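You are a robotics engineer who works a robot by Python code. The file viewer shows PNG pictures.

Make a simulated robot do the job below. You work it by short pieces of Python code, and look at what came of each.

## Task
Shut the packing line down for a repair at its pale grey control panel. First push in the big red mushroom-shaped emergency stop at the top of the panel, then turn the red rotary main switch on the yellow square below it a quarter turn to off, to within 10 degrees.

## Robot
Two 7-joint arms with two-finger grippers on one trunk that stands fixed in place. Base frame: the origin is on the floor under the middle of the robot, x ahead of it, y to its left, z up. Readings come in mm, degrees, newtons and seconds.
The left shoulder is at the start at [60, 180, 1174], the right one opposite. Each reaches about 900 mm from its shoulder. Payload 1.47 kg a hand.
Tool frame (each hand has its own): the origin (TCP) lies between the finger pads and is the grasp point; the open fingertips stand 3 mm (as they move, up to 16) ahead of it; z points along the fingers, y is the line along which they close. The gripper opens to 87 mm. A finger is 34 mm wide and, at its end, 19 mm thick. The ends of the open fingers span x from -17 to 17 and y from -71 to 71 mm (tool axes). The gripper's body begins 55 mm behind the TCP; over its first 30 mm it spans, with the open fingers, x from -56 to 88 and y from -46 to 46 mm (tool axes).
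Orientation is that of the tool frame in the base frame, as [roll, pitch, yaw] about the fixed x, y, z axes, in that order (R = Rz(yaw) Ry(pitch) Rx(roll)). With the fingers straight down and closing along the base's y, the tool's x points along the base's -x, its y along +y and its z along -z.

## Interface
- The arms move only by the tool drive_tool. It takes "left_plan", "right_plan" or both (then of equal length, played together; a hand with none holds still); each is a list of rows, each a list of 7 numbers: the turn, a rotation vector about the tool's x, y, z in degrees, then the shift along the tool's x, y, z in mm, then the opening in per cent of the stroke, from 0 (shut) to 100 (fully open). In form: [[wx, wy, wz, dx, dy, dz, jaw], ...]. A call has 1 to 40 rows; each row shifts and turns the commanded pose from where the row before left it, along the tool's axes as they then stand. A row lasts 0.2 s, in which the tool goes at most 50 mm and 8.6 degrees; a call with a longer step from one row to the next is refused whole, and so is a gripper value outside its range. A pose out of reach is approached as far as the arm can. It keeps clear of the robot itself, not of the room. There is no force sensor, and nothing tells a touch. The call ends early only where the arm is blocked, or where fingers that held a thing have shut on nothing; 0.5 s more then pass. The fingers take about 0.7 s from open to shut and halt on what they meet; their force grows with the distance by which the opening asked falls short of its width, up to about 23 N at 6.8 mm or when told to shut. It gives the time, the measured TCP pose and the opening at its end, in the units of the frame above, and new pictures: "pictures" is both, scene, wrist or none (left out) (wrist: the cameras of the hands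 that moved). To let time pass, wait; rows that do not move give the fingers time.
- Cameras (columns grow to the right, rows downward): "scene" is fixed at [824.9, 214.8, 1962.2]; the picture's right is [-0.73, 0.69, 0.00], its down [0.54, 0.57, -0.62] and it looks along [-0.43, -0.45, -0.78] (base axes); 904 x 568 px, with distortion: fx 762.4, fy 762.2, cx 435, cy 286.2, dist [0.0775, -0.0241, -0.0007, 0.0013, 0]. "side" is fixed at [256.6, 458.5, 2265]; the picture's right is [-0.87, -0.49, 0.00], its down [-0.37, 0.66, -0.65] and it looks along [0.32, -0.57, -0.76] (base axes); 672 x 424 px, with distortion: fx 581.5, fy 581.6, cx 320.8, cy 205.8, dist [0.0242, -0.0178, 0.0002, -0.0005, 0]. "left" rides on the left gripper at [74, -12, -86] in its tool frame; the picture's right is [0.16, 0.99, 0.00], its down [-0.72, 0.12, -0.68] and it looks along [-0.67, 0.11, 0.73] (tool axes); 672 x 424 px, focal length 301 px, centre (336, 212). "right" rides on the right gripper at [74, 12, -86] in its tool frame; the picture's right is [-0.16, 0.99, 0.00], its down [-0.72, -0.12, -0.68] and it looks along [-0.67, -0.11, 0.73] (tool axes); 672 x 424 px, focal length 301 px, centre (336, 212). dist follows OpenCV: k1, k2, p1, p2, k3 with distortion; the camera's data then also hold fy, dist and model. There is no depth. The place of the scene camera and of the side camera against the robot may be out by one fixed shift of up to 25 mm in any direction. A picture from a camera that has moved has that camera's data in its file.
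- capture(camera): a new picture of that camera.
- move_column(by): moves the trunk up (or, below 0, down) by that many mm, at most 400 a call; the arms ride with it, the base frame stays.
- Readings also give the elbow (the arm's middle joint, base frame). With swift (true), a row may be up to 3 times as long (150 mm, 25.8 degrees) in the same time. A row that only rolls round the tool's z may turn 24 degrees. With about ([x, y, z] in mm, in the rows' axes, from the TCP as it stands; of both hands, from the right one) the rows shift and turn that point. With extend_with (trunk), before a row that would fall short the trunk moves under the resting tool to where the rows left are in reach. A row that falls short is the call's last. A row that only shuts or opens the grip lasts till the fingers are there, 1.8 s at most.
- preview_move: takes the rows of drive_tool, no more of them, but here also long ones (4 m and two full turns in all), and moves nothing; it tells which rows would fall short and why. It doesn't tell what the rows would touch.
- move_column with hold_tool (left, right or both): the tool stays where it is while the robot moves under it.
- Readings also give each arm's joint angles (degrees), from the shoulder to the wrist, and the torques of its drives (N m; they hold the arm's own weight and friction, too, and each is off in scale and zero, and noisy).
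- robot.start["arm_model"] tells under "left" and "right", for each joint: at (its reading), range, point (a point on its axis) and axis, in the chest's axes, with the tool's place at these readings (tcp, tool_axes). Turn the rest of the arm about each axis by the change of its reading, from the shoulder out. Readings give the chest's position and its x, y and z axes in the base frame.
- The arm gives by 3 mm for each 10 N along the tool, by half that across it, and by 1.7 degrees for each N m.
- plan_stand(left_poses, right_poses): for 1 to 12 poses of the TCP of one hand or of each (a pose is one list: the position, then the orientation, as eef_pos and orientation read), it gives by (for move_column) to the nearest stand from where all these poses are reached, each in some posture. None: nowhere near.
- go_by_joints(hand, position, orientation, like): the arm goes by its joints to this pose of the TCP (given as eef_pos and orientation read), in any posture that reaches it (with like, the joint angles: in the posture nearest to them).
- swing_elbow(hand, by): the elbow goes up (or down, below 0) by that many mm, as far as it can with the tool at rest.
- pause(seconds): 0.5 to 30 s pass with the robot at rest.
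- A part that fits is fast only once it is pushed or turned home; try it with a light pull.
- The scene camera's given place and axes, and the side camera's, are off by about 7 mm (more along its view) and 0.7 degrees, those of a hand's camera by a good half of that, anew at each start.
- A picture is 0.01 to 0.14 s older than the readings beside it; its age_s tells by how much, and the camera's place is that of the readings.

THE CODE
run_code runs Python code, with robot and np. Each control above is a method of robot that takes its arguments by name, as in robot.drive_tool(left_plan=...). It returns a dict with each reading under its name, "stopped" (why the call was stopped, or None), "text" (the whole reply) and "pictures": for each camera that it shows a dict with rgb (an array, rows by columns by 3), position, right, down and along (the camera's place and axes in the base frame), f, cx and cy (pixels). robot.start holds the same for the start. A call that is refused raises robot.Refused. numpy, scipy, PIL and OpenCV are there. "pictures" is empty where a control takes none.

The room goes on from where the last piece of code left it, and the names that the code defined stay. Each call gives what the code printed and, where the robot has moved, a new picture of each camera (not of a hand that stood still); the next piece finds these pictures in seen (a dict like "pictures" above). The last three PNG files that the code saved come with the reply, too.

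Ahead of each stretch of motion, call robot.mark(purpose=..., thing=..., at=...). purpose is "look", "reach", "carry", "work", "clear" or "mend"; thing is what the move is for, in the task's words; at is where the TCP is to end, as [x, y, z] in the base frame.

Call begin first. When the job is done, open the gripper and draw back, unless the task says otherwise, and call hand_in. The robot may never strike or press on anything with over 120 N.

Request:
begin()

```text
The code runs in /workdir/runs/start0.
time_s: 0.0
left_eef_pos: [318.5, 44.4, 1494.0]
left_orientation: [179.9, 0.0, -180.0]
left_width: 86.6
left_joint angles: [-45.5, 5.1, 4.5, 78.3, -14.1, 111.7, 46.6]
left_joint torques: [-2.2, -5.49, 2.21, -6.26, 0.02, -0.01, -0.04]
left_elbow: [107.0, 252.8, 1530.8]
right_eef_pos: [323.3, -224.8, 1487.4]
right_orientation: [180.0, 0.1, -180.0]
right_width: 87.0
right_joint angles: [-6.8, -9.5, 15.7, 83.6, -17.3, 112.4, 16.4]
right_joint torques: [-1.97, -2.77, 2.85, -7.55, -0.02, 0.0, 0.05]
right_elbow: [34.6, -298.0, 1518.5]
trunk travel left (down, up): [-173.0, 57.0]
chest position: [30.0, -0.4, 1174.0]
chest axes: [[1.0, -0.0002, 0.0], [0.0002, 1.0, 0.0], [0.0, 0.0, 1.0]]
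at 0 s; pictures: scene, right, left, side
```

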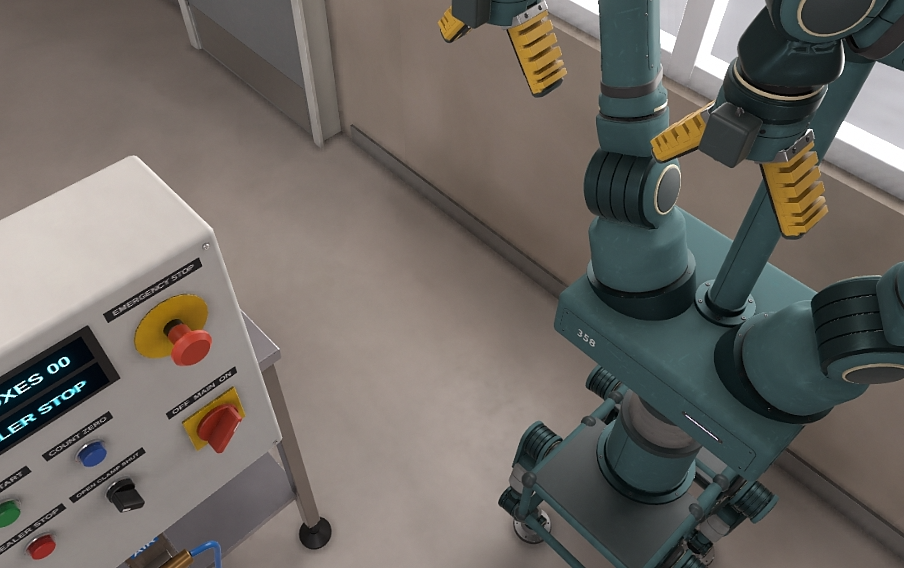

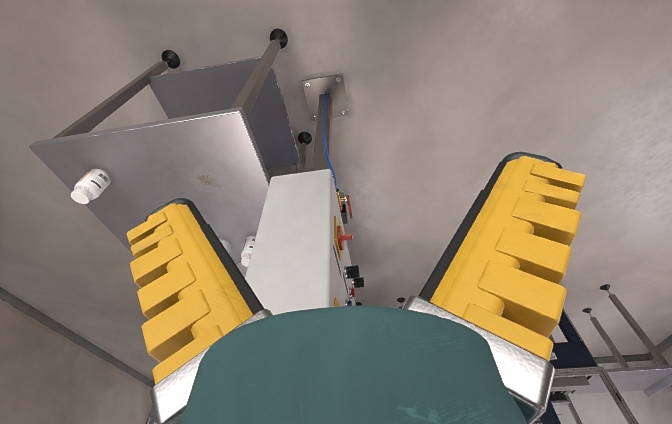

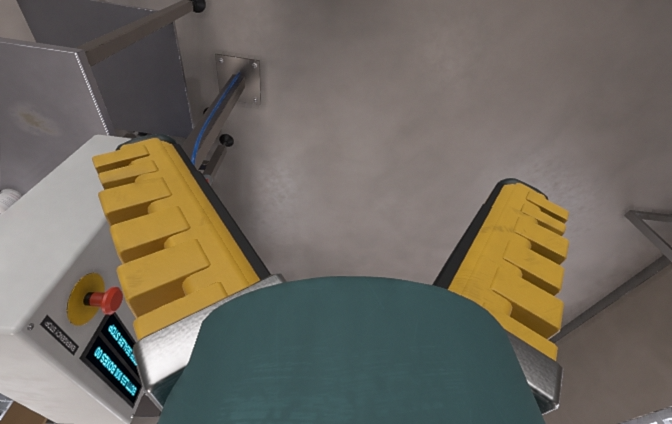

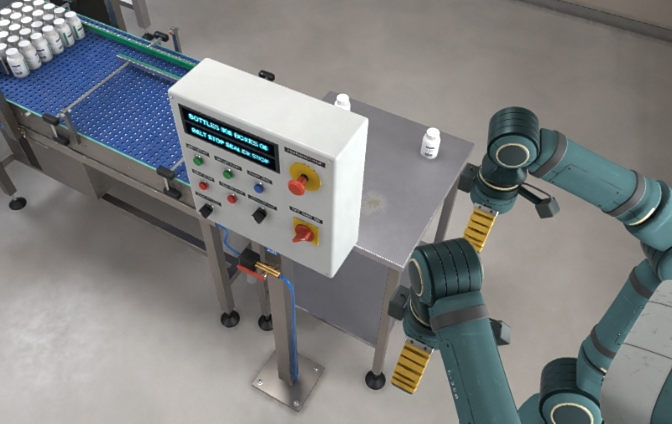

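```python
import cv2, json
from PIL import Image
S=robot.start
print(S.keys())
P=S['pictures']
for k,v in P.items():
    print(k,{a:(b if a!='rgb' else b.shape) for a,b in v.items()})
print(json.dumps(S['arm_model'],default=str))
def crop(p,x0,y0,x1,y1,s,name):
    im=Image.fromarray(p['rgb']).crop((x0,y0,x1,y1)).resize(((x1-x0)*s,(y1-y0)*s),Image.BICUBIC); im.save(name)
crop(P['scene'],80,220,300,480,4,'a.png')
crop(P['side'],240,100,380,290,6,'b.png')
crop(P['right'],300,160,400,320,6,'c.png')
```

```text
dict_keys(['stopped', 'text', 'time_s', 'left_eef_pos', 'left_orientation', 'left_width', 'left_joint angles', 'left_joint torques', 'left_elbow', 'right_eef_pos', 'right_orientation', 'right_width', 'right_joint angles', 'right_joint torques', 'right_elbow', 'trunk travel left (down, up)', 'chest position', 'chest axes', 'pictures', 'arm_model'])
scene {'position': array([ 824.9,  214.8, 1962.2]), 'right': array([-0.7284,  0.6852,  0.    ]), 'down': array([ 0.536 ,  0.5699, -0.6228]), 'along': array([-0.4267, -0.4537, -0.7824]), 'f': 762.4, 'cx': 435.0, 'cy': 286.2, 'fy': 762.2, 'dist': array([ 0.0775, -0.0241, -0.0007,  0.0013,  0.    ]), 'model': 'radial', 'age_s': 0.028, 'rgb': (568, 904, 3)}
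right {'position': array([ 248.5, -212.9, 1574.9]), 'right': array([ 0.16  ,  0.9872, -0.0012]), 'down': array([ 0.7234, -0.1165,  0.6805]), 'along': array([ 0.6716, -0.1097, -0.7327]), 'f': 300.8, 'cx': 336.0, 'cy': 212.0, 'age_s': 0.035, 'rgb': (424, 672, 3)}
left {'position': array([ 246. ,   31.6, 1579.3]), 'right': array([-1.592e-01,  9.872e-01,  1.000e-04]), 'down': array([0.7239, 0.1166, 0.68  ]), 'along': array([ 0.6713,  0.1084, -0.7333]), 'f': 300.8, 'cx': 336.0, 'cy': 212.0, 'age_s': 0.051, 'rgb': (424, 672, 3)}
side {'position': array([ 256.6,  458.5, 2265. ]), 'right': array([-0.8698, -0.4933,  0.    ]), 'down': array([-0.3744,  0.6601, -0.6512]), 'along': array([ 0.3212, -0.5664, -0.7589]), 'f': 581.5, 'cx': 320.8, 'cy': 205.8, 'fy': 581.6, 'dist': array([ 0.0242, -0.0178,  0.0002, -0.0005,  0.    ]), 'model': 'radial', 'age_s': 0.024, 'rgb': (424, 672, 3)}
{"left": {"at": [-45.53, 5.13, 4.51, 78.27, -14.13, 111.65, 46.56], "range": [[-129.0, 129.0], [-84.0, 118.0], [-147.0, 147.0], [2.0, 147.0], [-164.0, 164.0], [-115.0, 115.0], [-172.0, 172.0]], "point": [[30.0, 122.9, -155.6], [30.0, 179.7, 0.0], [36.9, 210.4, 104.6], [76.8, 254.1, 355.2], [142.9, 197.6, 428.7], [288.9, 43.4, 513.0], [288.9, 43.4, 443.0]], "axis": [[0.0, 0.3429, 0.9394], [0.7136, 0.6581, -0.2402], [-0.0627, -0.2815, -0.9575], [0.7662, 0.6012, -0.2269], [-0.6389, 0.675, -0.369], [0.7263, 0.6874, 0.0], [-0.0001, 0.0, 1.0]], "slides": [false, false, false, false, false, false, false], "tcp": [288.9, 43.4, 320.6], "tool_axes": [[-1.0, 0.0002, -0.0001], [0.0002, 1.0, 0.0], [0.0001, 0.0, -1.0]]}, "right": {"at": [-6.75, -9.53, 15.67, 83.59, -17.3, 112.39, 16.39], "range": [[-129.0, 129.0], [-84.0, 118.0], [-147.0, 147.0], [2.0, 147.0], [-164.0, 164.0], [-115.0, 115.0], [-172.0, 172.0]], "point":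 [[30.0, -122.9, -155.6], [30.0, -179.7, 0.0], [12.1, -218.6, 100.4], [4.4, -298.1, 345.3], [89.8, -284.6, 419.4], [292.5, -225.1, 506.4], [292.5, -225.1, 436.4]], "axis": [[0.0, 0.3429, -0.9394], [-0.1176, 0.9329, 0.3405], [-0.1644, -0.3565, 0.9198], [-0.3778, 0.8841, 0.2751], [0.8872, 0.2606, 0.3808], [-0.2819, 0.9594, 0.0002], [-0.0001, 0.0002, -1.0]], "slides": [false, false, false, false, false, false, false], "tcp": [292.5, -225.1, 314.0], "tool_axes": [[-1.0, 0.0003, 0.0001], [0.0003, 1.0, 0.0002], [-0.0001, 0.0002, -1.0]]}}
at 0 s; pictures: a.png, b.png, c.png
```

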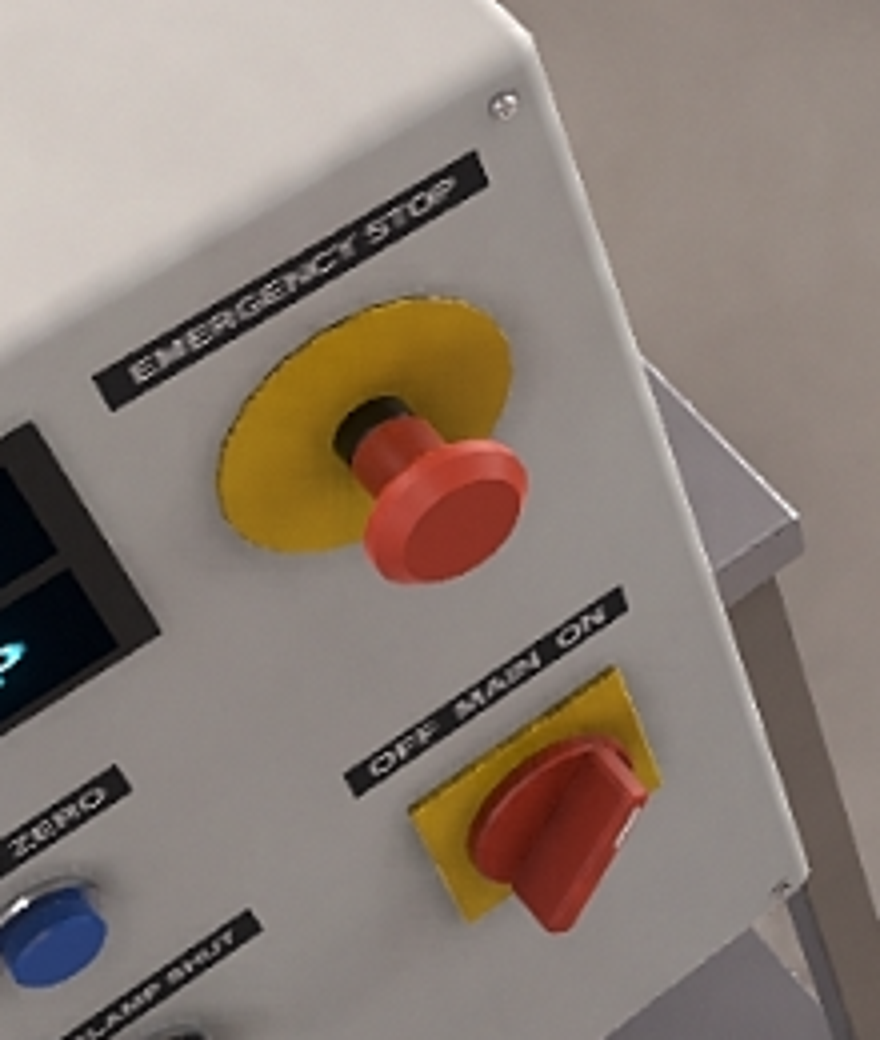

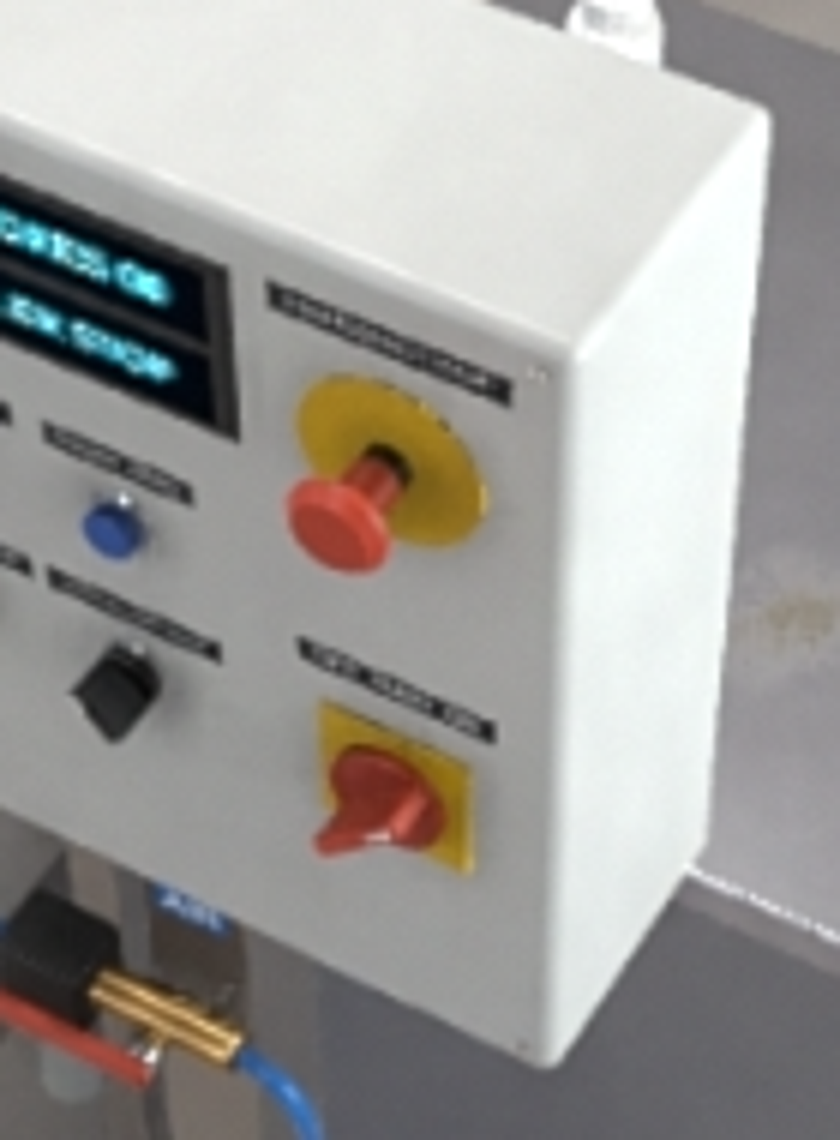

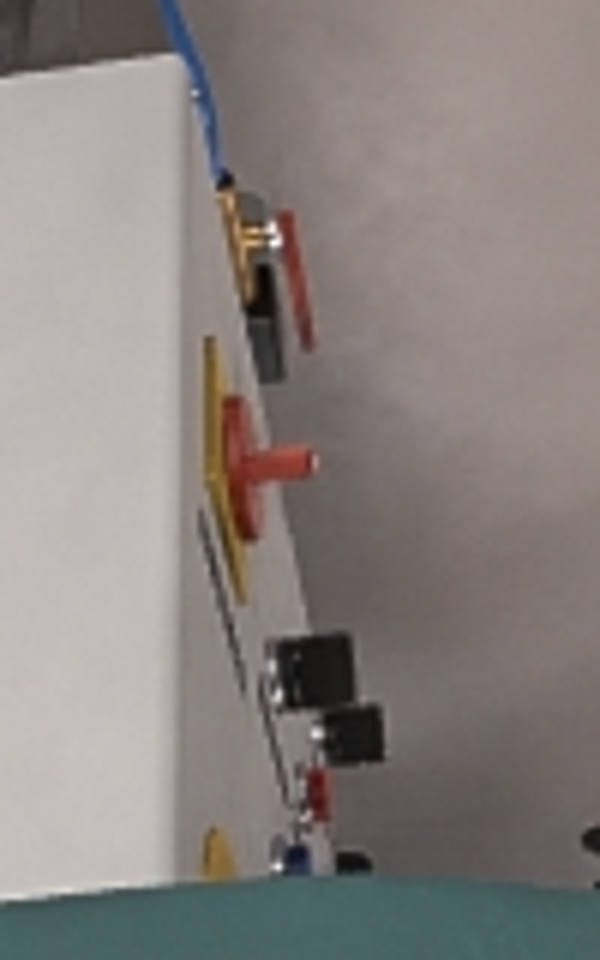

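```python
from scipy.spatial.transform import Rotation as Rot
from scipy.optimize import least_squares
np.set_printoptions(precision=2,suppress=True,linewidth=160)
def K(p): return np.array([[p['f'],0,p['cx']],[0,p.get('fy',p['f']),p['cy']],[0,0,1.]])
def Rc(p): 
    M=np.array([p['right'],p['down'],p['along']]); u,s,vt=np.linalg.svd(M); return u@vt
def ray(p,uv):
    d=np.array(p.get('dist',np.zeros(5)),float)
    n=cv2.undistortPoints(np.array([[uv]],float),K(p),d)[0,0]
    r=Rc(p).T@np.array([n[0],n[1],1]); return np.array(p['position'],float), r/np.linalg.norm(r)
def proj(p,X):
    X=np.atleast_2d(np.array(X,float)); Xc=(X-p['position'])@Rc(p).T
    d=np.array(p.get('dist',np.zeros(5)),float)
    return cv2.projectPoints(Xc,np.zeros(3),np.zeros(3),K(p),d)[0][:,0]
def tri(obs):
    A=np.zeros((3,3));b=np.zeros(3)
    for p,uv in obs:
        o,r=ray(p,uv);M=np.eye(3)-np.outer(r,r);A+=M;b+=M@o
    X=np.linalg.solve(A,b)
    return X,[proj(p,X)[0]-uv for p,uv in obs]
A=lambda x,y:(P['scene'],np.array([80+x/4-.5,220+y/4-.5]))
B=lambda x,y:(P['side'],np.array([240+x/6-.5,100+y/6-.5]))
C=lambda x,y:(P['right'],np.array([300+x/6-.5,160+y/6-.5]))
F={'estop':[A(464,525),B(331,534)],
'screwTR':[A(504,106),B(537,374)],
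'screwBR':[A(781,888),B(524,1046)],
'sqTL':[A(410,812),B(320,704)],'sqTR':[A(616,668),B(473,768)],'sqBR':[A(661,782),B(470,876)],
'labTL':[A(93,377),B(267,282)],'labTR':[A(476,150),B(513,380)],'labBR':[A(490,184),B(512,408)],
'l2TL':[A(343,775),B(298,637)],'l2TR':[A(621,586),B(497,722)],
'dispBR':[A(161,633),B(240,444)],'dispTR':[A(33,420),B(230,267)]}
for k,o in F.items(): print(k,*tri(o))
crop(P['left'],0,240,170,424,6,'a.png')
crop(P['scene'],170,375,260,465,11,'b.png')
crop(P['side'],280,205,335,260,16,'c.png')
```

```text
estop [ 713.01 -234.52 1356.43] [array([0.11, 0.17]), array([ 0.04, -0.08])]
screwTR [ 655.4  -278.33 1425.63] [array([-0.18, -0.24]), array([-0.04,  0.13])]
screwBR [ 654.8  -277.81 1026.65] [array([1.04, 1.79]), array([ 0.56, -0.93])]
sqTL [ 746.93 -273.83 1203.51] [array([1.06, 1.66]), array([ 0.43, -0.81])]
sqTR [ 679.57 -276.86 1200.2 ] [array([0.62, 0.97]), array([ 0.26, -0.5 ])]
sqBR [ 679.71 -275.56 1133.23] [array([1.11, 1.82]), array([ 0.52, -0.94])]
labTL [ 761.76 -275.75 1420.62] [array([-0.2 , -0.26]), array([-0.04,  0.12])]
labTR [ 665.04 -278.86 1417.3 ] [array([-0.28, -0.38]), array([-0.07,  0.2 ])]
labBR [ 664.86 -278.25 1404.83] [array([-0.02, -0.03]), array([-0.01,  0.02])]
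l2TL [ 757.04 -275.6  1235.63] [array([0.78, 1.19]), array([ 0.29, -0.58])]
l2TR [ 669.71 -277.81 1232.79] [array([0.4 , 0.62]), array([ 0.16, -0.32])]
dispBR [ 777.02 -273.83 1333.59] [array([0.13, 0.19]), array([ 0.04, -0.09])]
dispTR [ 776.58 -274.64 1420.87] [array([-0.73, -0.93]), array([-0.16,  0.44])]
at 0 s; pictures: a.png, b.png, c.png
```

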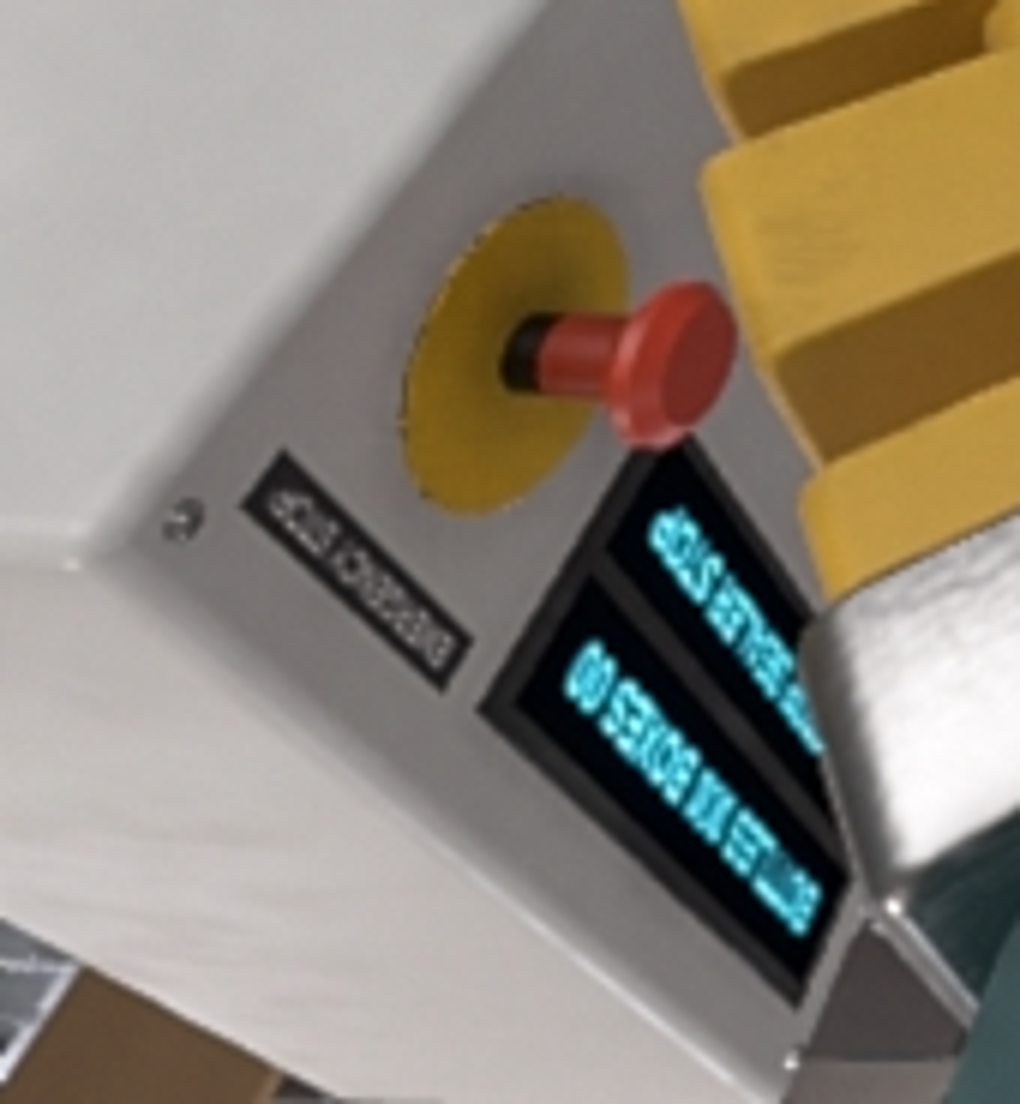

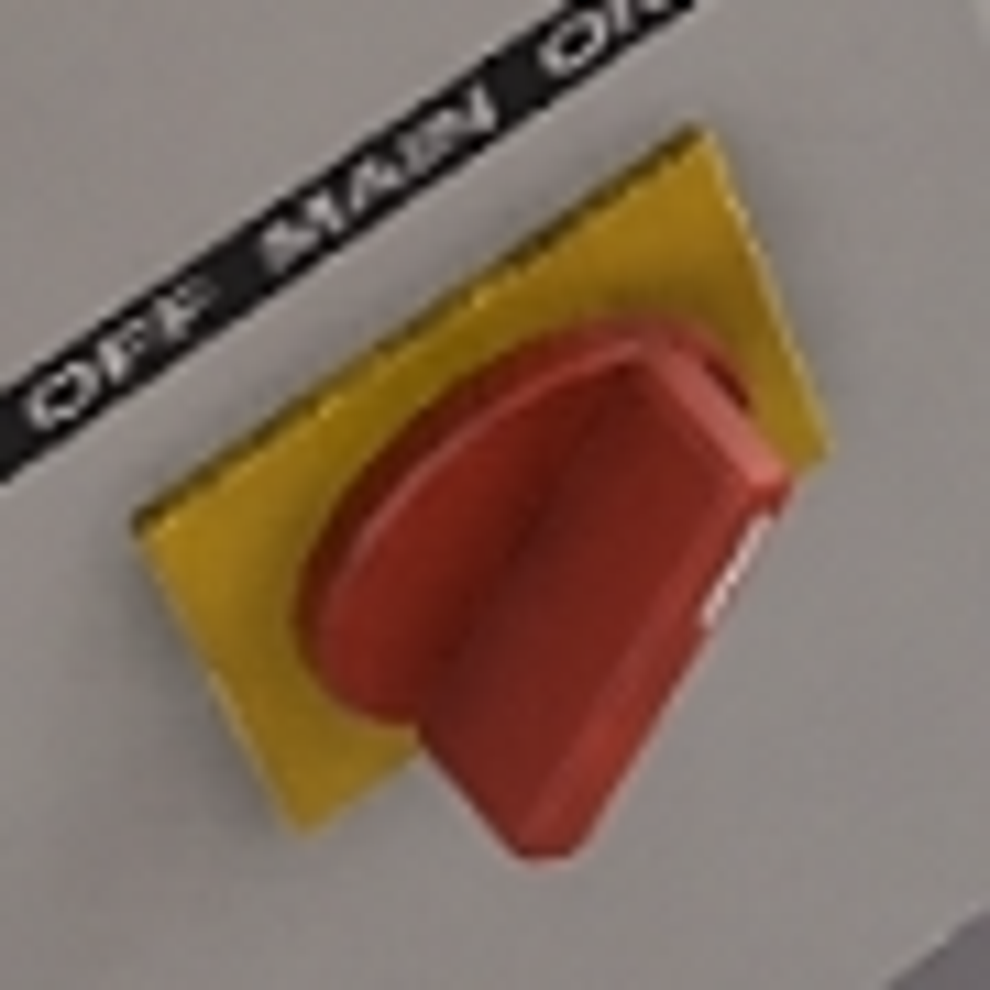

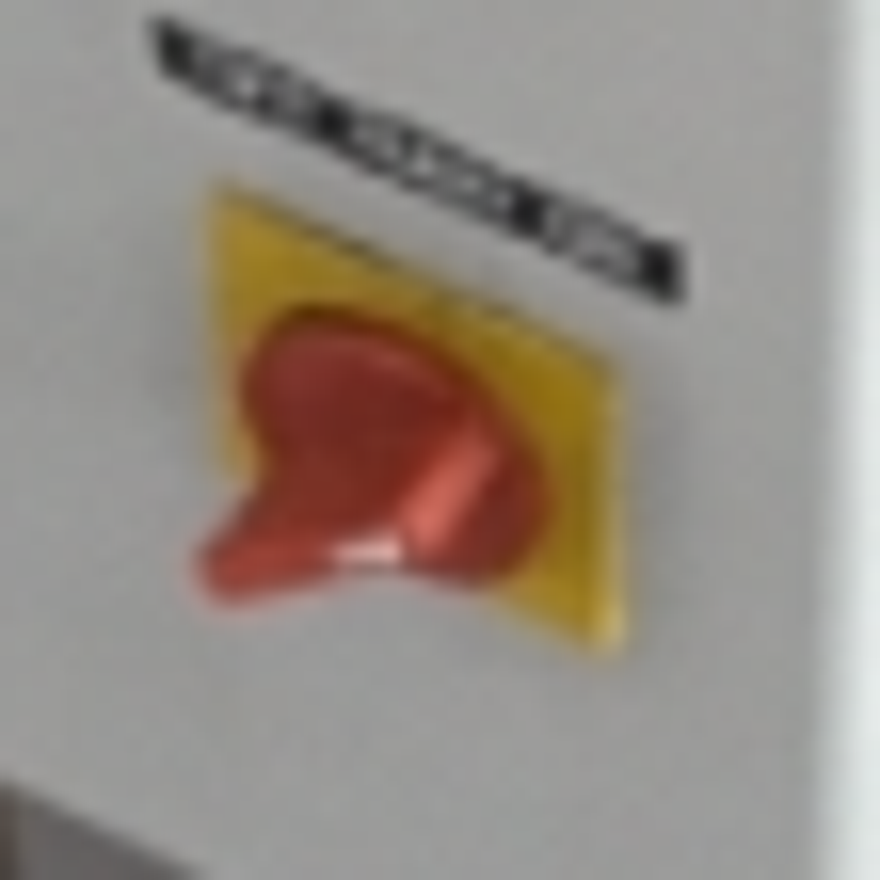

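```python
D=lambda x,y:(P['left'],np.array([0+x/6-.5,240+y/6-.5]))
A2=lambda x,y:(P['scene'],np.array([170+x/11-.5,375+y/11-.5]))
B2=lambda x,y:(P['side'],np.array([280+x/16-.5,205+y/16-.5]))
F['estop'].append(D(697,362));F['screwTR'].append(D(183,521));F['labTL'].append(D(445,694));F['labTR'].append(D(239,505));F['labBR'].append(D(283,448));F['dispTR'].append(D(477,709))
F['labBL']=[A(112,412),D(476,642)]
F['sqTL']=[A2(139,538),B2(207,197),C(247,603)]
F['sqTR']=[A2(711,137),B2(614,377),C(215,480)]
F['sqBR']=[A2(834,455),B2(611,660),C(215,336)]
F['sqBL']=[A2(303,840)]
F['markA']=[A2(766,520),B2(402,550)]
F['markB']=[A2(708,624),B2(335,555)]
F['hTop']=[A2(776,490),B2(422,548)]
F['hBot']=[A2(548,858),B2(210,588)]
for k,o in F.items():
    if len(o)>1: print(k,*tri(o))
crop(P['right'],320,205,370,270,16,'a.png')
crop(P['side'],160,50,380,290,4,'b.png')
crop(P['scene'],0,300,220,568,4,'c.png')
```

```text
estop [ 714.66 -244.49 1336.52] [array([-1.98,  6.33]), array([2.1, 2.9]), array([-5.39,  4.46])]
screwTR [ 656.2  -287.01 1410.52] [array([-2.19,  5.74]), array([1.58, 2.58]), array([-7.41,  5.31])]
screwBR [ 654.8  -277.81 1026.65] [array([1.04, 1.79]), array([ 0.56, -0.93])]
sqTL [ 749.05 -284.41 1184.62] [array([-1.51,  3.91]), array([2.64, 0.93]), array([0.09, 2.06])]
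sqTR [ 679.69 -283.82 1186.75] [array([-1.15,  2.82]), array([2.15, 0.46]), array([0.37, 1.48])]
sqBR [ 680.   -283.56 1118.39] [array([-1.06,  2.81]), array([2.2 , 0.13]), array([0.58, 1.12])]
labTL [ 765.01 -286.18 1402.63] [array([-2.51,  6.88]), array([1.66, 2.81]), array([-6.51,  5.04])]
labTR [ 666.04 -287.1  1402.23] [array([-2.08,  5.69]), array([1.41, 2.7 ]), array([-7.54,  5.13])]
labBR [ 665.78 -286.64 1389.37] [array([-1.8,  5.9]), array([1.53, 2.54]), array([-7.17,  4.91])]
l2TL [ 757.04 -275.6  1235.63] [array([0.78, 1.19]), array([ 0.29, -0.58])]
l2TR [ 669.71 -277.81 1232.79] [array([0.4 , 0.62]), array([ 0.16, -0.32])]
dispBR [ 777.02 -273.83 1333.59] [array([0.13, 0.19]), array([ 0.04, -0.09])]
dispTR [ 780.53 -286.42 1400.86] [array([-3.34,  6.89]), array([1.75, 3.35]), array([-6.72,  5.34])]
labBL [ 761.33 -285.11 1387.43] [array([2.87, 6.37]), array([-5.35,  2.26])]
markA [ 697.73 -244.39 1182.35] [array([0.82, 1.35]), array([ 0.38, -0.67])]
markB [ 707.91 -241.82 1177.11] [array([0.69, 1.16]), array([ 0.33, -0.57])]
hTop [ 695.15 -245.99 1182.96] [array([0.91, 1.5 ]), array([ 0.42, -0.75])]
hBot [ 731.45 -244.19 1152.11] [array([1.01, 1.72]), array([ 0.49, -0.82])]
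at 0 s; pictures: a.png, b.png, c.png
```

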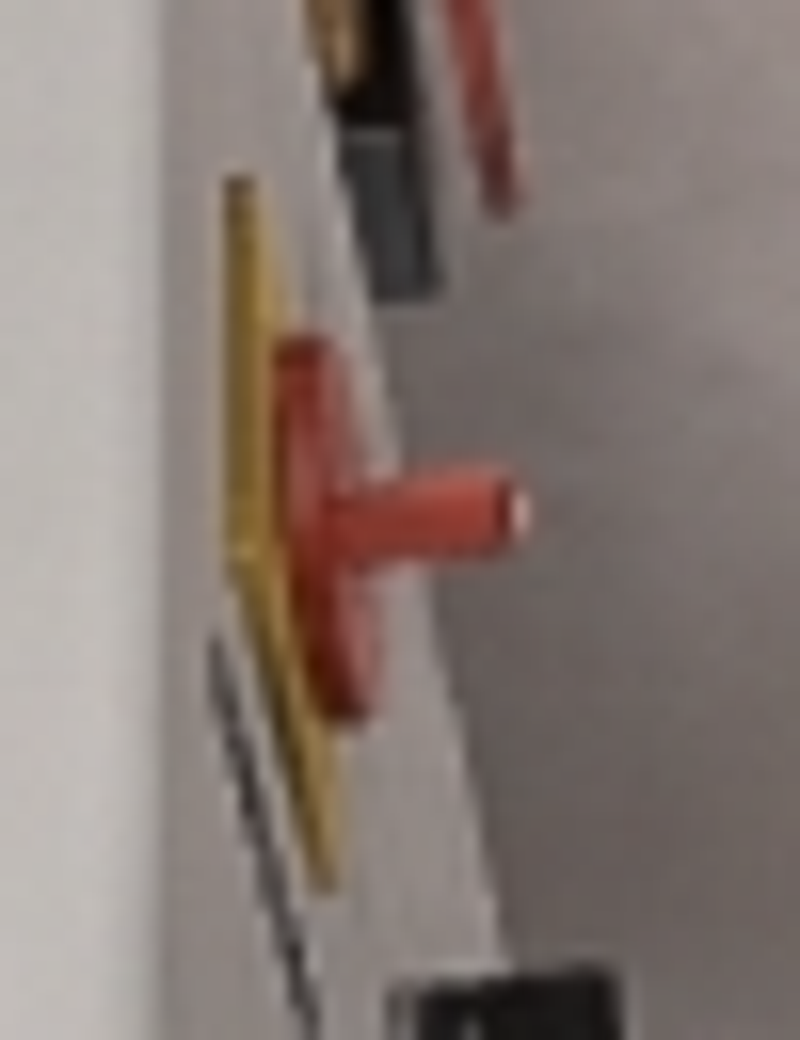

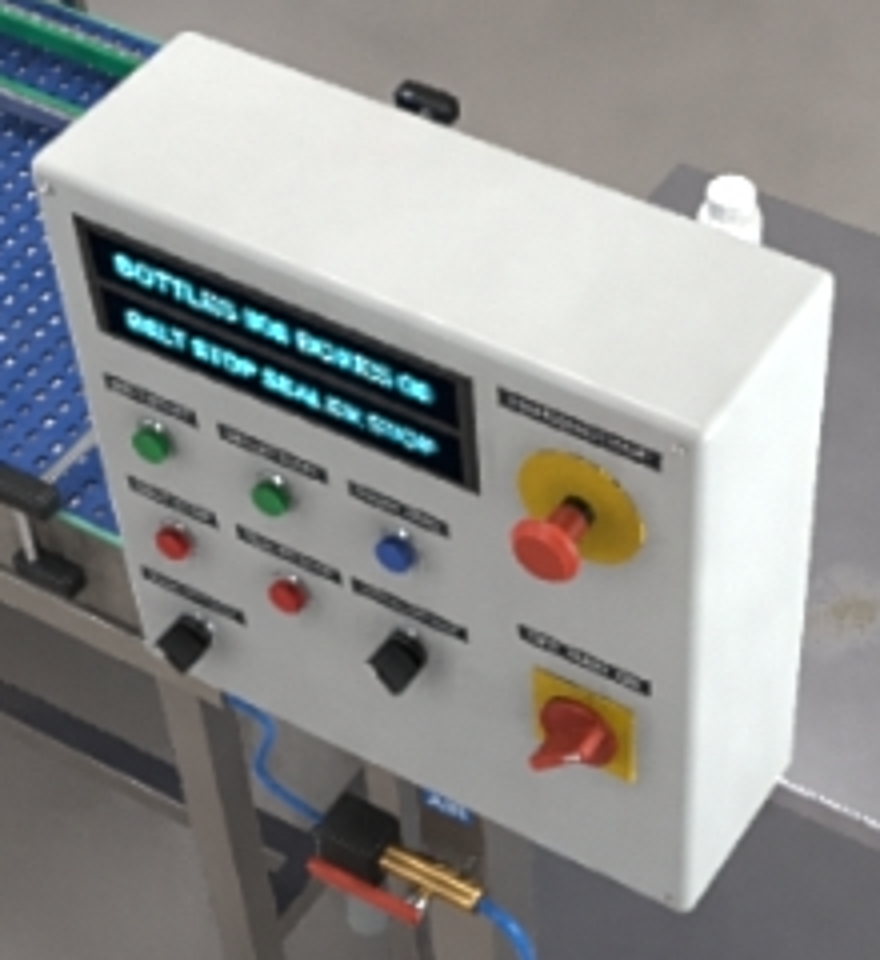

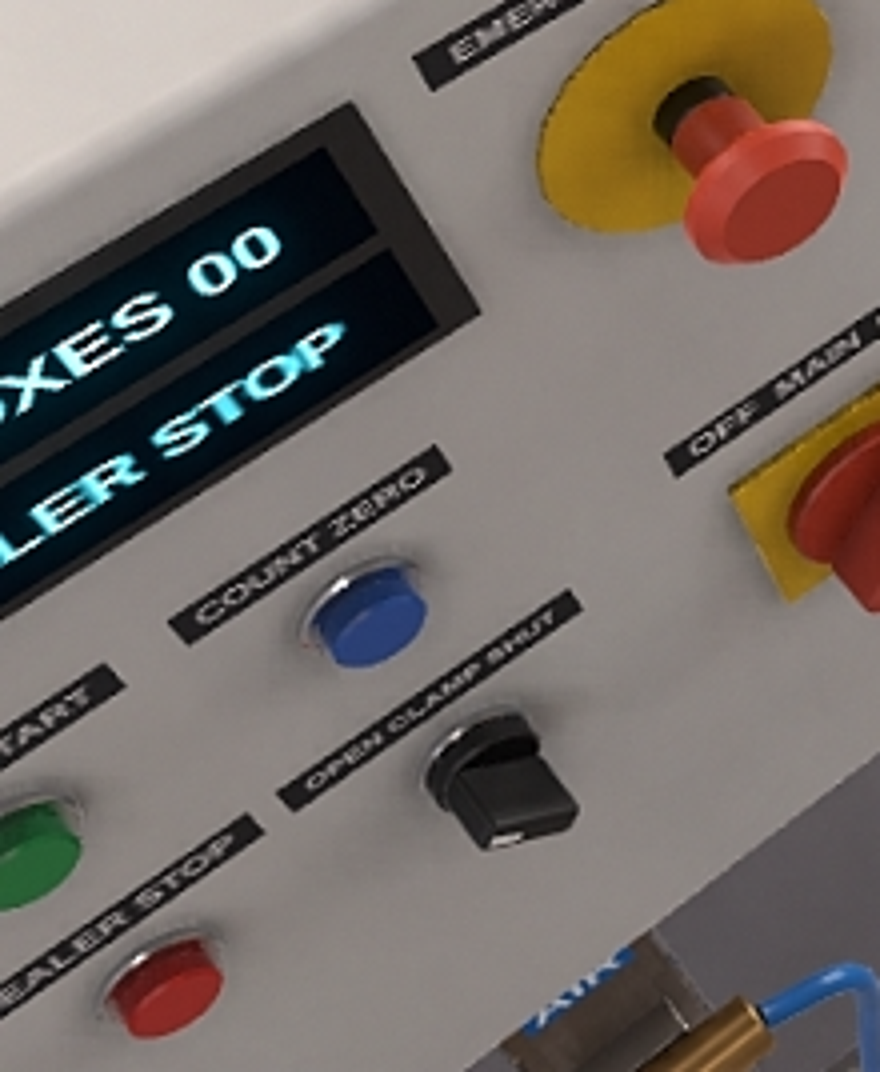

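```python
C2=lambda x,y:(P['right'],np.array([320+x/16-.5,205+y/16-.5]))
B3=lambda x,y:(P['side'],np.array([160+x/4-.5,50+y/4-.5]))
A3=lambda x,y:(P['scene'],np.array([0+x/4-.5,300+y/4-.5]))
for k in P: P[k]['name']=k
F['sqTL'][2]=C2(340,892);F['sqTR'][2]=C2(255,553);F['sqBR'][2]=C2(255,176)
F['markA'].append(C2(524,510))
F['dispTL']=[B3(72,214),D(799,1011)]
F['screwTL']=[B3(46,188),D(794,1058)]
F['dispBL']=[B3(100,328)]
F['blue']=[A3(378,630),B3(393,556)]
F['red']=[A3(172,1003),B3(285,599)]
F['czTL']=[A3(167,622),B3(348,480)];F['czTR']=[A3(437,444),B3(449,521)]
F['ocTL']=[A3(276,793),B3(351,577)];F['ocTR']=[A3(570,589),B3(467,628)]
par0=dict(X=715,Y=-290,Z=1150,yaw=1.5,sq=33,sqn=3,ev=190,en=43,lw=48,lv1=252,lv0=239,l2w=44,l2v=67,su=58,sv1=260,sv0=-140,su0=-380,du1=-63,du0=-360,dv1=252,dv0=166,dn=2,
 ha=45,hn=33,ma=20,mb=8,hr=24,bu=-110,bv=90,bn=12,ru=-210,rv=0,czu0=-150,czu1=-80,czv=120,ocu0=-160,ocu1=-60,ocv=30)
def model(q):
    d=np.array([np.sin(np.radians(q['ha'])),np.cos(np.radians(q['ha']))])
    s=q['sq']
    return dict(estop=(0,q['ev'],q['en']),screwTR=(q['su'],q['sv1'],1),screwBR=(q['su'],q['sv0'],1),screwTL=(q['su0'],q['sv1'],1),
    sqTL=(-s,s,q['sqn']),sqTR=(s,s,q['sqn']),sqBR=(s,-s,q['sqn']),sqBL=(-s,-s,q['sqn']),
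    labTL=(-q['lw'],q['lv1'],.5),labTR=(q['lw'],q['lv1'],.5),labBR=(q['lw'],q['lv0'],.5),labBL=(-q['lw'],q['lv0'],.5),
    l2TL=(-q['l2w'],q['l2v'],.5),l2TR=(q['l2w'],q['l2v'],.5),l2BL=(-q['l2w'],q['l2v']-q['lv1']+q['lv0'],.5),l2BR=(q['l2w'],q['l2v']-q['lv1']+q['lv0'],.5),
    dispTR=(q['du1'],q['dv1'],q['dn']),dispBR=(q['du1'],q['dv0'],q['dn']),dispTL=(q['du0'],q['dv1'],q['dn']),dispBL=(q['du0'],q['dv0'],q['dn']),
    markA=(*(d*q['ma']),q['hn']),markB=(*(d*q['mb']),q['hn']),hTop=(*(d*q['hr']),q['hn']-1),hBot=(*(-d*q['hr']),q['hn']-1),
    blue=(q['bu'],q['bv'],q['bn']),red=(q['ru'],q['rv'],q['bn']),czTL=(q['czu0'],q['czv'],.5),czTR=(q['czu1'],q['czv'],.5),ocTL=(q['ocu0'],q['ocv'],.5),ocTR=(q['ocu1'],q['ocv'],.5))
def pframe(q):
    a=np.radians(q['yaw']); u=-np.array([np.cos(a),np.sin(a),0]); v=np.array([0,0,1.]); n=np.cross(u,v)
    return np.array([q['X'],q['Y'],q['Z']]),np.array([u,v,n]).T
cams=['scene','side','left','right']
def corr(p,E):
    e=E[p['name']]; R0=Rc(p); R=Rot.from_rotvec(np.radians(e[3:])).as_matrix()@R0
    q=dict(p); q['position']=p['position']+R0.T@e[:3]+(E['shift'] if p['name'] in('scene','side') else 0)
    q['right'],q['down'],q['along']=R; return q
def BA(F,par0,sig=0.5):
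    keys=list(par0); n=len(keys)
    def unpack(x):
        q=dict(zip(keys,x[:n])); E={c:x[n+6*i:n+6*i+6] for i,c in enumerate(cams)}; E['shift']=x[n+24:n+27]; return q,E
    x0=np.r_[list(par0.values()),np.zeros(27)]
    def res(x):
        q,E=unpack(x); M=model(q); O,Rp=pframe(q); r=[]; cache={}
        for k,obs in F.items():
            X=O+Rp@np.array(M[k])
            for p,uv in obs:
                if id(p) not in cache: cache[id(p)]=corr(p,E)
                r+=list((proj(cache[id(p)],X)[0]-uv)/sig)
        for c in cams:
            s=1 if c in('scene','side') else .55
            r+=list(E[c]/(s*np.array([3.5,3.5,6,.4,.4,.4])))
        r+=list(E['shift']/12); r+=list((x[:n]-x0[:n])/100); r.append((q['dn']-1.5)/1)
        return np.array(r)
    s=least_squares(res,x0,loss='soft_l1',f_scale=2,x_scale='jac'); cov=np.linalg.inv(s.jac.T@s.jac); sd=np.sqrt(np.diag(cov))
    q,E=unpack(s.x)
    print({k:(round(float(q[k]),1),round(float(sd[i]),1)) for i,k in enumerate(keys)}); print(E); print('rms',np.sqrt(np.mean(s.fun**2)),np.abs(s.fun).max())
    return q,E
q,E=BA(F,par0)
O,Rp=pframe(q); print(O,Rp,O+Rp@np.array(model(q)['estop']))
```

```text
{'X': (718.0, 5.2), 'Y': (-286.8, 3.0), 'Z': (1138.3, 5.3), 'yaw': (0.2, 0.2), 'sq': (34.7, 0.4), 'sqn': (2.6, 0.9), 'ev': (192.0, 2.6), 'en': (42.6, 0.8), 'lw': (49.9, 0.5), 'lv1': (258.7, 2.8), 'lv0': (245.7, 2.8), 'l2w': (45.0, 0.5), 'l2v': (68.2, 1.6), 'su': (59.9, 0.7), 'sv1': (267.6, 2.9), 'sv0': (-141.8, 2.7), 'su0': (-352.2, 3.2), 'du1': (-65.4, 0.7), 'du0': (-335.9, 3.0), 'dv1': (257.1, 2.9), 'dv0': (167.6, 2.3), 'dn': (1.2, 0.6), 'ha': (46.8, 1.1), 'hn': (33.9, 1.0), 'ma': (22.3, 0.7), 'mb': (8.2, 0.7), 'hr': (25.5, 0.6), 'bu': (-125.5, 1.2), 'bv': (91.7, 2.5), 'bn': (10.5, 1.5), 'ru': (-216.1, 2.1), 'rv': (1.5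, 2.7), 'czu0': (-160.0, 1.5), 'czu1': (-90.0, 0.9), 'czv': (131.0, 1.9), 'ocu0': (-167.5, 1.6), 'ocu1': (-82.8, 0.9), 'ocv': (40.6, 1.6)}
{'scene': array([-0.49,  1.59, -9.5 ,  0.18, -0.01,  0.15]), 'side': array([ 2.8 ,  0.8 ,  4.36,  0.12, -0.06,  0.58]), 'left': array([-0.63,  1.61,  0.06,  0.13,  0.22, -0.07]), 'right': array([ 0.19, -1.63, -0.8 , -0.23, -0.03, -0.  ]), 'shift': array([ 1.87,  1.75, -6.8 ])}
rms 0.4434781959677918 1.6226591760687938
[ 718.03 -286.79 1138.29] [[-1.  0. -0.]
 [-0.  0.  1.]
 [-0.  1.  0.]] [ 717.9  -244.15 1330.32]
at 0 s; pictures: none, as the robot has not moved
```

```python
AM=S['arm_model']
def fk(h,qd,chest=np.array(S['chest position']),pts=False):
    m=AM[h]; R=np.eye(3); t=np.zeros(3); J=[]
    for i in range(7):
        a=np.array(m['axis'][i]); a=a/np.linalg.norm(a); p=np.array(m['point'][i])
        J.append(R@p+t+chest)
        Ri=cv2.Rodrigues(a*np.radians(qd[i]-m['at'][i]))[0]
        t=R@(p-Ri@p)+t; R=R@Ri
    T=R@np.array(m['tcp'])+t+chest; Rt=R@np.array(m['tool_axes']).T
    return (T,Rt,np.array(J)) if pts else (T,Rt)
def ik(h,T,Rt,q0,chest=np.array(S['chest position']),w=0.01):
    rg=np.array(AM[h]['range']); q0=np.clip(q0,rg[:,0]+.01,rg[:,1]-.01)
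    def r(x):
        a,b=fk(h,x,chest); return np.r_[a-T,np.degrees(cv2.Rodrigues(b@Rt.T)[0].ravel())*3,w*(x-q0)]
    s=least_squares(r,q0,bounds=(rg[:,0],rg[:,1])); return s.x,np.linalg.norm(s.fun[:6])
for h in('left','right'):
    for e in (2,10,20,30,40,50):
        x=np.array(AM[h]['at']); x[3]=e; J=fk(h,x,pts=True)[2]; print(h,e,np.linalg.norm(J[5]-J[1]))
def toolR(roll,lean=0,pitch=0):
    # fingers along -y, camera (tool x) up at roll 0; roll>0 clockwise seen from behind the hand; lean>0: fingers towards +x; pitch>0: fingers upward
    R=np.array([[0,0,1.],[-1,0,0],[0,-1,0]]).T
    return Rot.from_euler('z',lean,degrees=True).as_matrix()@Rot.from_euler('x',-pitch,degrees=True).as_matrix()@R@Rot.from_euler('z',roll,degrees=True).as_matrix()
rpy=lambda R:[float(v) for v in Rot.from_matrix(R).as_euler('xyz',degrees=True)]
print(np.linalg.det(toolR(0)))
import warnings; warnings.filterwarnings('ignore')
for h in('left','right'):
  for nm,T in(('stop',[718,-245,1330]),('sw',[718,-258,1138])):
    for lean in(0,10,20,30):
        r=robot.plan_stand(**{h+'_poses':[list(T)+rpy(toolR(45,lean)),list(T)+rpy(toolR(-45,lean))]})
        print(h,nm,lean,r['text'])
```

```text
left 2 701.1517630567176
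left 10 703.8321033715324
left 20 702.3681228258602
left 30 695.567160511973
left 40 683.4812278736241
left 50 666.20277930425
right 2 701.1727733566094
right 10 703.8533891543177
right 20 702.3896150385581
right 30 695.5887045477024
right 40 683.5026689881086
right 50 666.2239640259371
1.0
left stop 0 by: None
left stop 10 by: None
left stop 20 by: 0.0
left stop 30 by: 0.0
left sw 0 by: None
left sw 10 by: None
left sw 20 by: 0.0
left sw 30 by: 0.0
right stop 0 by: None
right stop 10 by: 0.0
right stop 20 by: 0.0
right stop 30 by: 0.0
right sw 0 by: 0.0
right sw 10 by: 0.0
right sw 20 by: 0.0
right sw 30 by: 0.0
at 0 s; pictures: scene, side
```

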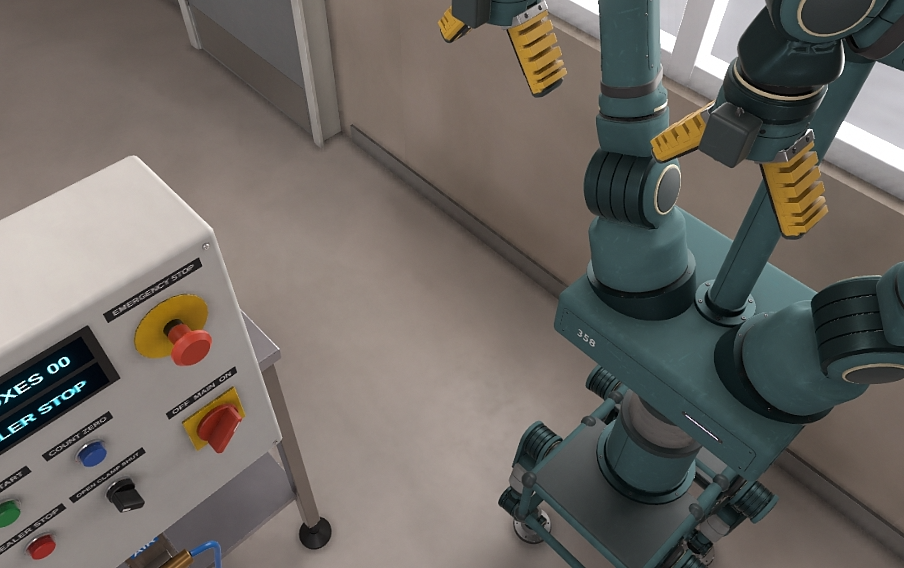

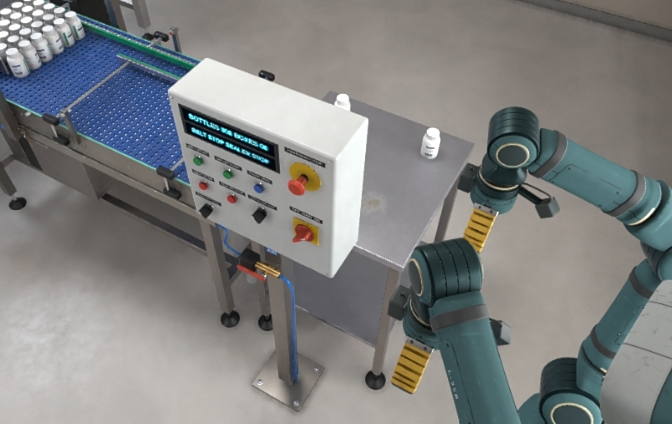

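```python
def pose(r,h='right'): return np.array(r[h+'_eef_pos'],float),Rot.from_euler('xyz',r[h+'_orientation'],degrees=True).as_matrix()
def rows_from(T,R,wps):
    rows=[]
    for T1,R1,j in wps:
        w=np.degrees(Rot.from_matrix(R.T@R1).as_rotvec()); d=R.T@(T1-T)
        rows.append([float(v) for v in (*w,*d,j)]); T,R=T1,R1
    return rows
def ease(n,a=0.25):
    t=(np.arange(n)+.5)/n; v=np.minimum(1,np.minimum(t,1-t)/a); return np.cumsum(v)/v.sum()
def seg(T0,R0,T1,R1,j0,j1,n,e=True):
    w=Rot.from_matrix(R0.T@R1).as_rotvec(); ss=ease(n) if e else np.arange(1,n+1)/n
    return [(T0+(T1-T0)*s,R0@Rot.from_rotvec(w*s).as_matrix(),float(np.clip(j0+(j1-j0)*s,0,100))) for s in ss]
T0,R0=pose(S)
cap=O+Rp@np.array(model(q)['estop'])
Rs=toolR(45,12); Tpre=cap-Rs[:,2]*16+np.array([-4,50,0])
w1=seg(T0,R0,Tpre,Rs,100,0,17)
rows=rows_from(T0,R0,w1); print(np.array(rows))
print(robot.preview_move(right_plan=rows)['text'])
Rw=toolR(45,4); Tg=O+np.array([0,30,0])
w2=w1+[(cap-Rs[:,2]*16+np.array([0,-20,0]),Rs,0),(Tpre-np.array([0,20,0]),Rs,0),(Tg+np.array([0,45,0]),Rw,50),(Tg,Rw,50),(Tg,toolR(-45,4),50),(Tg+np.array([-20,90,0]),toolR(-45,10),50)]
print(robot.preview_move(right_plan=rows_from(T0,R0,w2))['text'])
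x=np.array(S['right_joint angles'])
for T,R,j in w2:
    x,e=ik('right',T,R,x); J=fk('right',x,pts=True)[2]; print(T,x,round(e,2),J[3],J[5])
```

```text
[[  0.82   0.24  -0.41  -3.57   0.43   1.45  99.08]
 [  2.47   0.73  -1.23 -10.73   1.27   4.3   96.31]
 [  4.11   1.22  -2.05 -18.01   2.03   6.84  91.71]
 [  5.76   1.71  -2.87 -25.51   2.59   8.85  85.25]
 [  6.99   2.08  -3.49 -31.43   2.6    9.52  77.42]
 [  6.99   2.08  -3.49 -31.88   1.74   8.11  69.59]
 [  6.99   2.08  -3.49 -32.22   0.7    6.79  61.75]
 [  6.99   2.08  -3.49 -32.46  -0.51   5.61  53.92]
 [  6.99   2.08  -3.49 -32.57  -1.87   4.57  46.08]
 [  6.99   2.08  -3.49 -32.56  -3.35   3.71  38.25]
 [  6.99   2.08  -3.49 -32.43  -4.92   3.03  30.41]
 [  6.99   2.08  -3.49 -32.18  -6.55   2.56  22.58]
 [  6.99   2.08  -3.49 -31.82  -8.2    2.3   14.75]
 [  5.76   1.71  -2.87 -25.82  -8.11   1.86   8.29]
 [  4.11   1.22  -2.05 -18.17  -6.57   1.4    3.69]
 [  2.47   0.73  -1.23 -10.78  -4.27   0.9    0.92]
 [  0.82   0.24  -0.41  -3.56  -1.49   0.32   0.  ]]
every row is in reach
every row is in reach
[ 326.87 -224.37 1485.95] [ -6.59  -8.85  16.19  83.56 -18.11 112.26  16.21] 0.0 [  38.6  -297.76 1519.84] [ 327.32 -221.57 1678.33]
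[ 337.58 -223.09 1481.61] [ -5.35  -6.95  18.22  83.13 -20.47 112.52  15.36] 0.0 [  50.34 -295.26 1521.21] [ 340.34 -211.97 1673.67]
[ 355.42 -220.96 1474.37] [ -5.87  -3.64  19.46  82.38 -24.76 113.19  14.37] 0.0 [  70.94 -292.56 1522.05] [ 361.63 -195.92 1665.03]
[ 380.41 -217.97 1464.24] [ -6.68   1.05  20.95  81.24 -30.92 114.3   12.84] 0.0 [  99.89 -287.58 1521.51] [ 390.52 -173.52 1651.16]
[ 410.75 -214.35 1451.93] [-17.87   6.4   10.73  79.72 -37.63 115.     9.5 ] 0.01 [ 131.4  -274.19 1520.35] [ 424.1  -146.76 1631.57]
[ 441.09 -210.72 1439.63] [-23.24  11.65   5.09  78.05 -43.81 115.     5.27] 0.0 [ 159.9  -256.03 1517.75] [ 456.01 -120.92 1609.12]
[ 471.43 -207.09 1427.32] [-24.31  16.92   3.92  76.24 -50.37 114.98   1.24] 0.0 [ 188.18 -238.73 1511.7 ] [ 486.19  -96.44 1584.02]
[ 501.77 -203.46 1415.01] [-26.53  22.13   0.59  74.27 -56.36 114.14  -3.27] 0.0 [ 213.66 -218.39 1503.89] [ 514.64  -73.73 1556.51]
[ 532.11 -199.84 1402.71] [-27.78  27.33  -1.97  72.13 -62.31 112.95  -7.68] 0.0 [ 237.97 -198.35 1493.22] [ 541.41  -53.18 1526.9 ]
[ 562.44 -196.21 1390.4 ] [-28.82  32.52  -4.79  69.8  -67.95 111.22 -12.05] 0.0 [ 260.62 -178.08 1480.03] [ 566.57  -35.12 1495.52]
[ 592.78 -192.58 1378.1 ] [-29.1   37.68  -6.89  67.24 -73.69 109.28 -16.17] 0.0 [ 282.4  -159.59 1463.87] [ 590.22  -19.84 1462.77]
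[ 623.12 -188.96 1365.79] [-28.92  42.81  -8.66  64.4  -79.45 107.08 -20.11] 0.0 [ 303.11 -142.9  1444.96] [ 612.49   -7.56 1429.04]
[ 653.46 -185.33 1353.49] [-28.4   47.92 -10.31  61.22 -85.17 104.57 -23.9 ] 0.0 [ 322.64 -128.09 1423.45] [ 633.54    1.53 1394.77]
[ 678.45 -182.34 1343.35] [-27.76  52.14 -11.67  58.26 -89.81 102.22 -26.94] 0.0 [ 337.81 -117.42 1403.78] [ 650.1     6.55 1366.44]
[ 696.29 -180.21 1336.11] [-27.19  55.17 -12.66  55.92 -93.07 100.37 -29.08] 0.0 [ 348.14 -110.69 1388.62] [ 661.56    8.76 1346.29]
[ 707.   -178.93 1331.77] [-26.82  57.   -13.31  54.4  -94.97  99.17 -30.35] 0.0 [ 354.12 -106.97 1379.06] [ 668.31    9.52 1334.29]
[ 710.57 -178.5  1330.32] [-26.66  57.61 -13.47  53.87 -95.63  98.78 -30.77] 0.0 [ 356.11 -105.88 1375.78] [ 670.54    9.69 1330.3 ]
[ 714.57 -248.5  1330.32] [-22.68  52.92 -15.8   59.42 -96.49  92.78 -28.28] 0.0 [ 351.99 -141.22 1391.12] [ 674.54  -60.31 1330.3 ]
[ 710.57 -198.5  1330.32] [-27.26  56.23 -17.75  56.32 -93.13  95.69 -29.54] 0.0 [ 351.9  -110.05 1383.28] [ 670.54  -10.31 1330.3 ]
[ 718.03 -211.79 1138.29] [-17.13  73.92 -12.22  50.54 -92.04 102.11 -15.15] 0.0 [ 406.3  -110.1  1269.32] [ 704.57  -19.86 1138.27]
[ 718.03 -256.79 1138.29] [-14.45  70.71 -13.5   54.96 -92.95  98.59 -13.1 ] 0.0 [ 406.57 -134.1  1282.08] [ 704.58  -64.86 1138.27]
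[ 718.03 -256.79 1138.29] [ -14.81   70.79  -14.32   54.96  -92.27   98.21 -103.09] 0.0 [ 406.27 -132.39 1282.29] [ 704.59  -64.86 1138.31]
[ 698.03 -166.79 1138.29] [-20.27  69.79  -7.67  62.05 -95.12 103.32 -99.17] 0.0 [ 394.25 -100.3  1299.77] [ 664.6    22.68 1138.31]
at 0 s; pictures: scene, side
```

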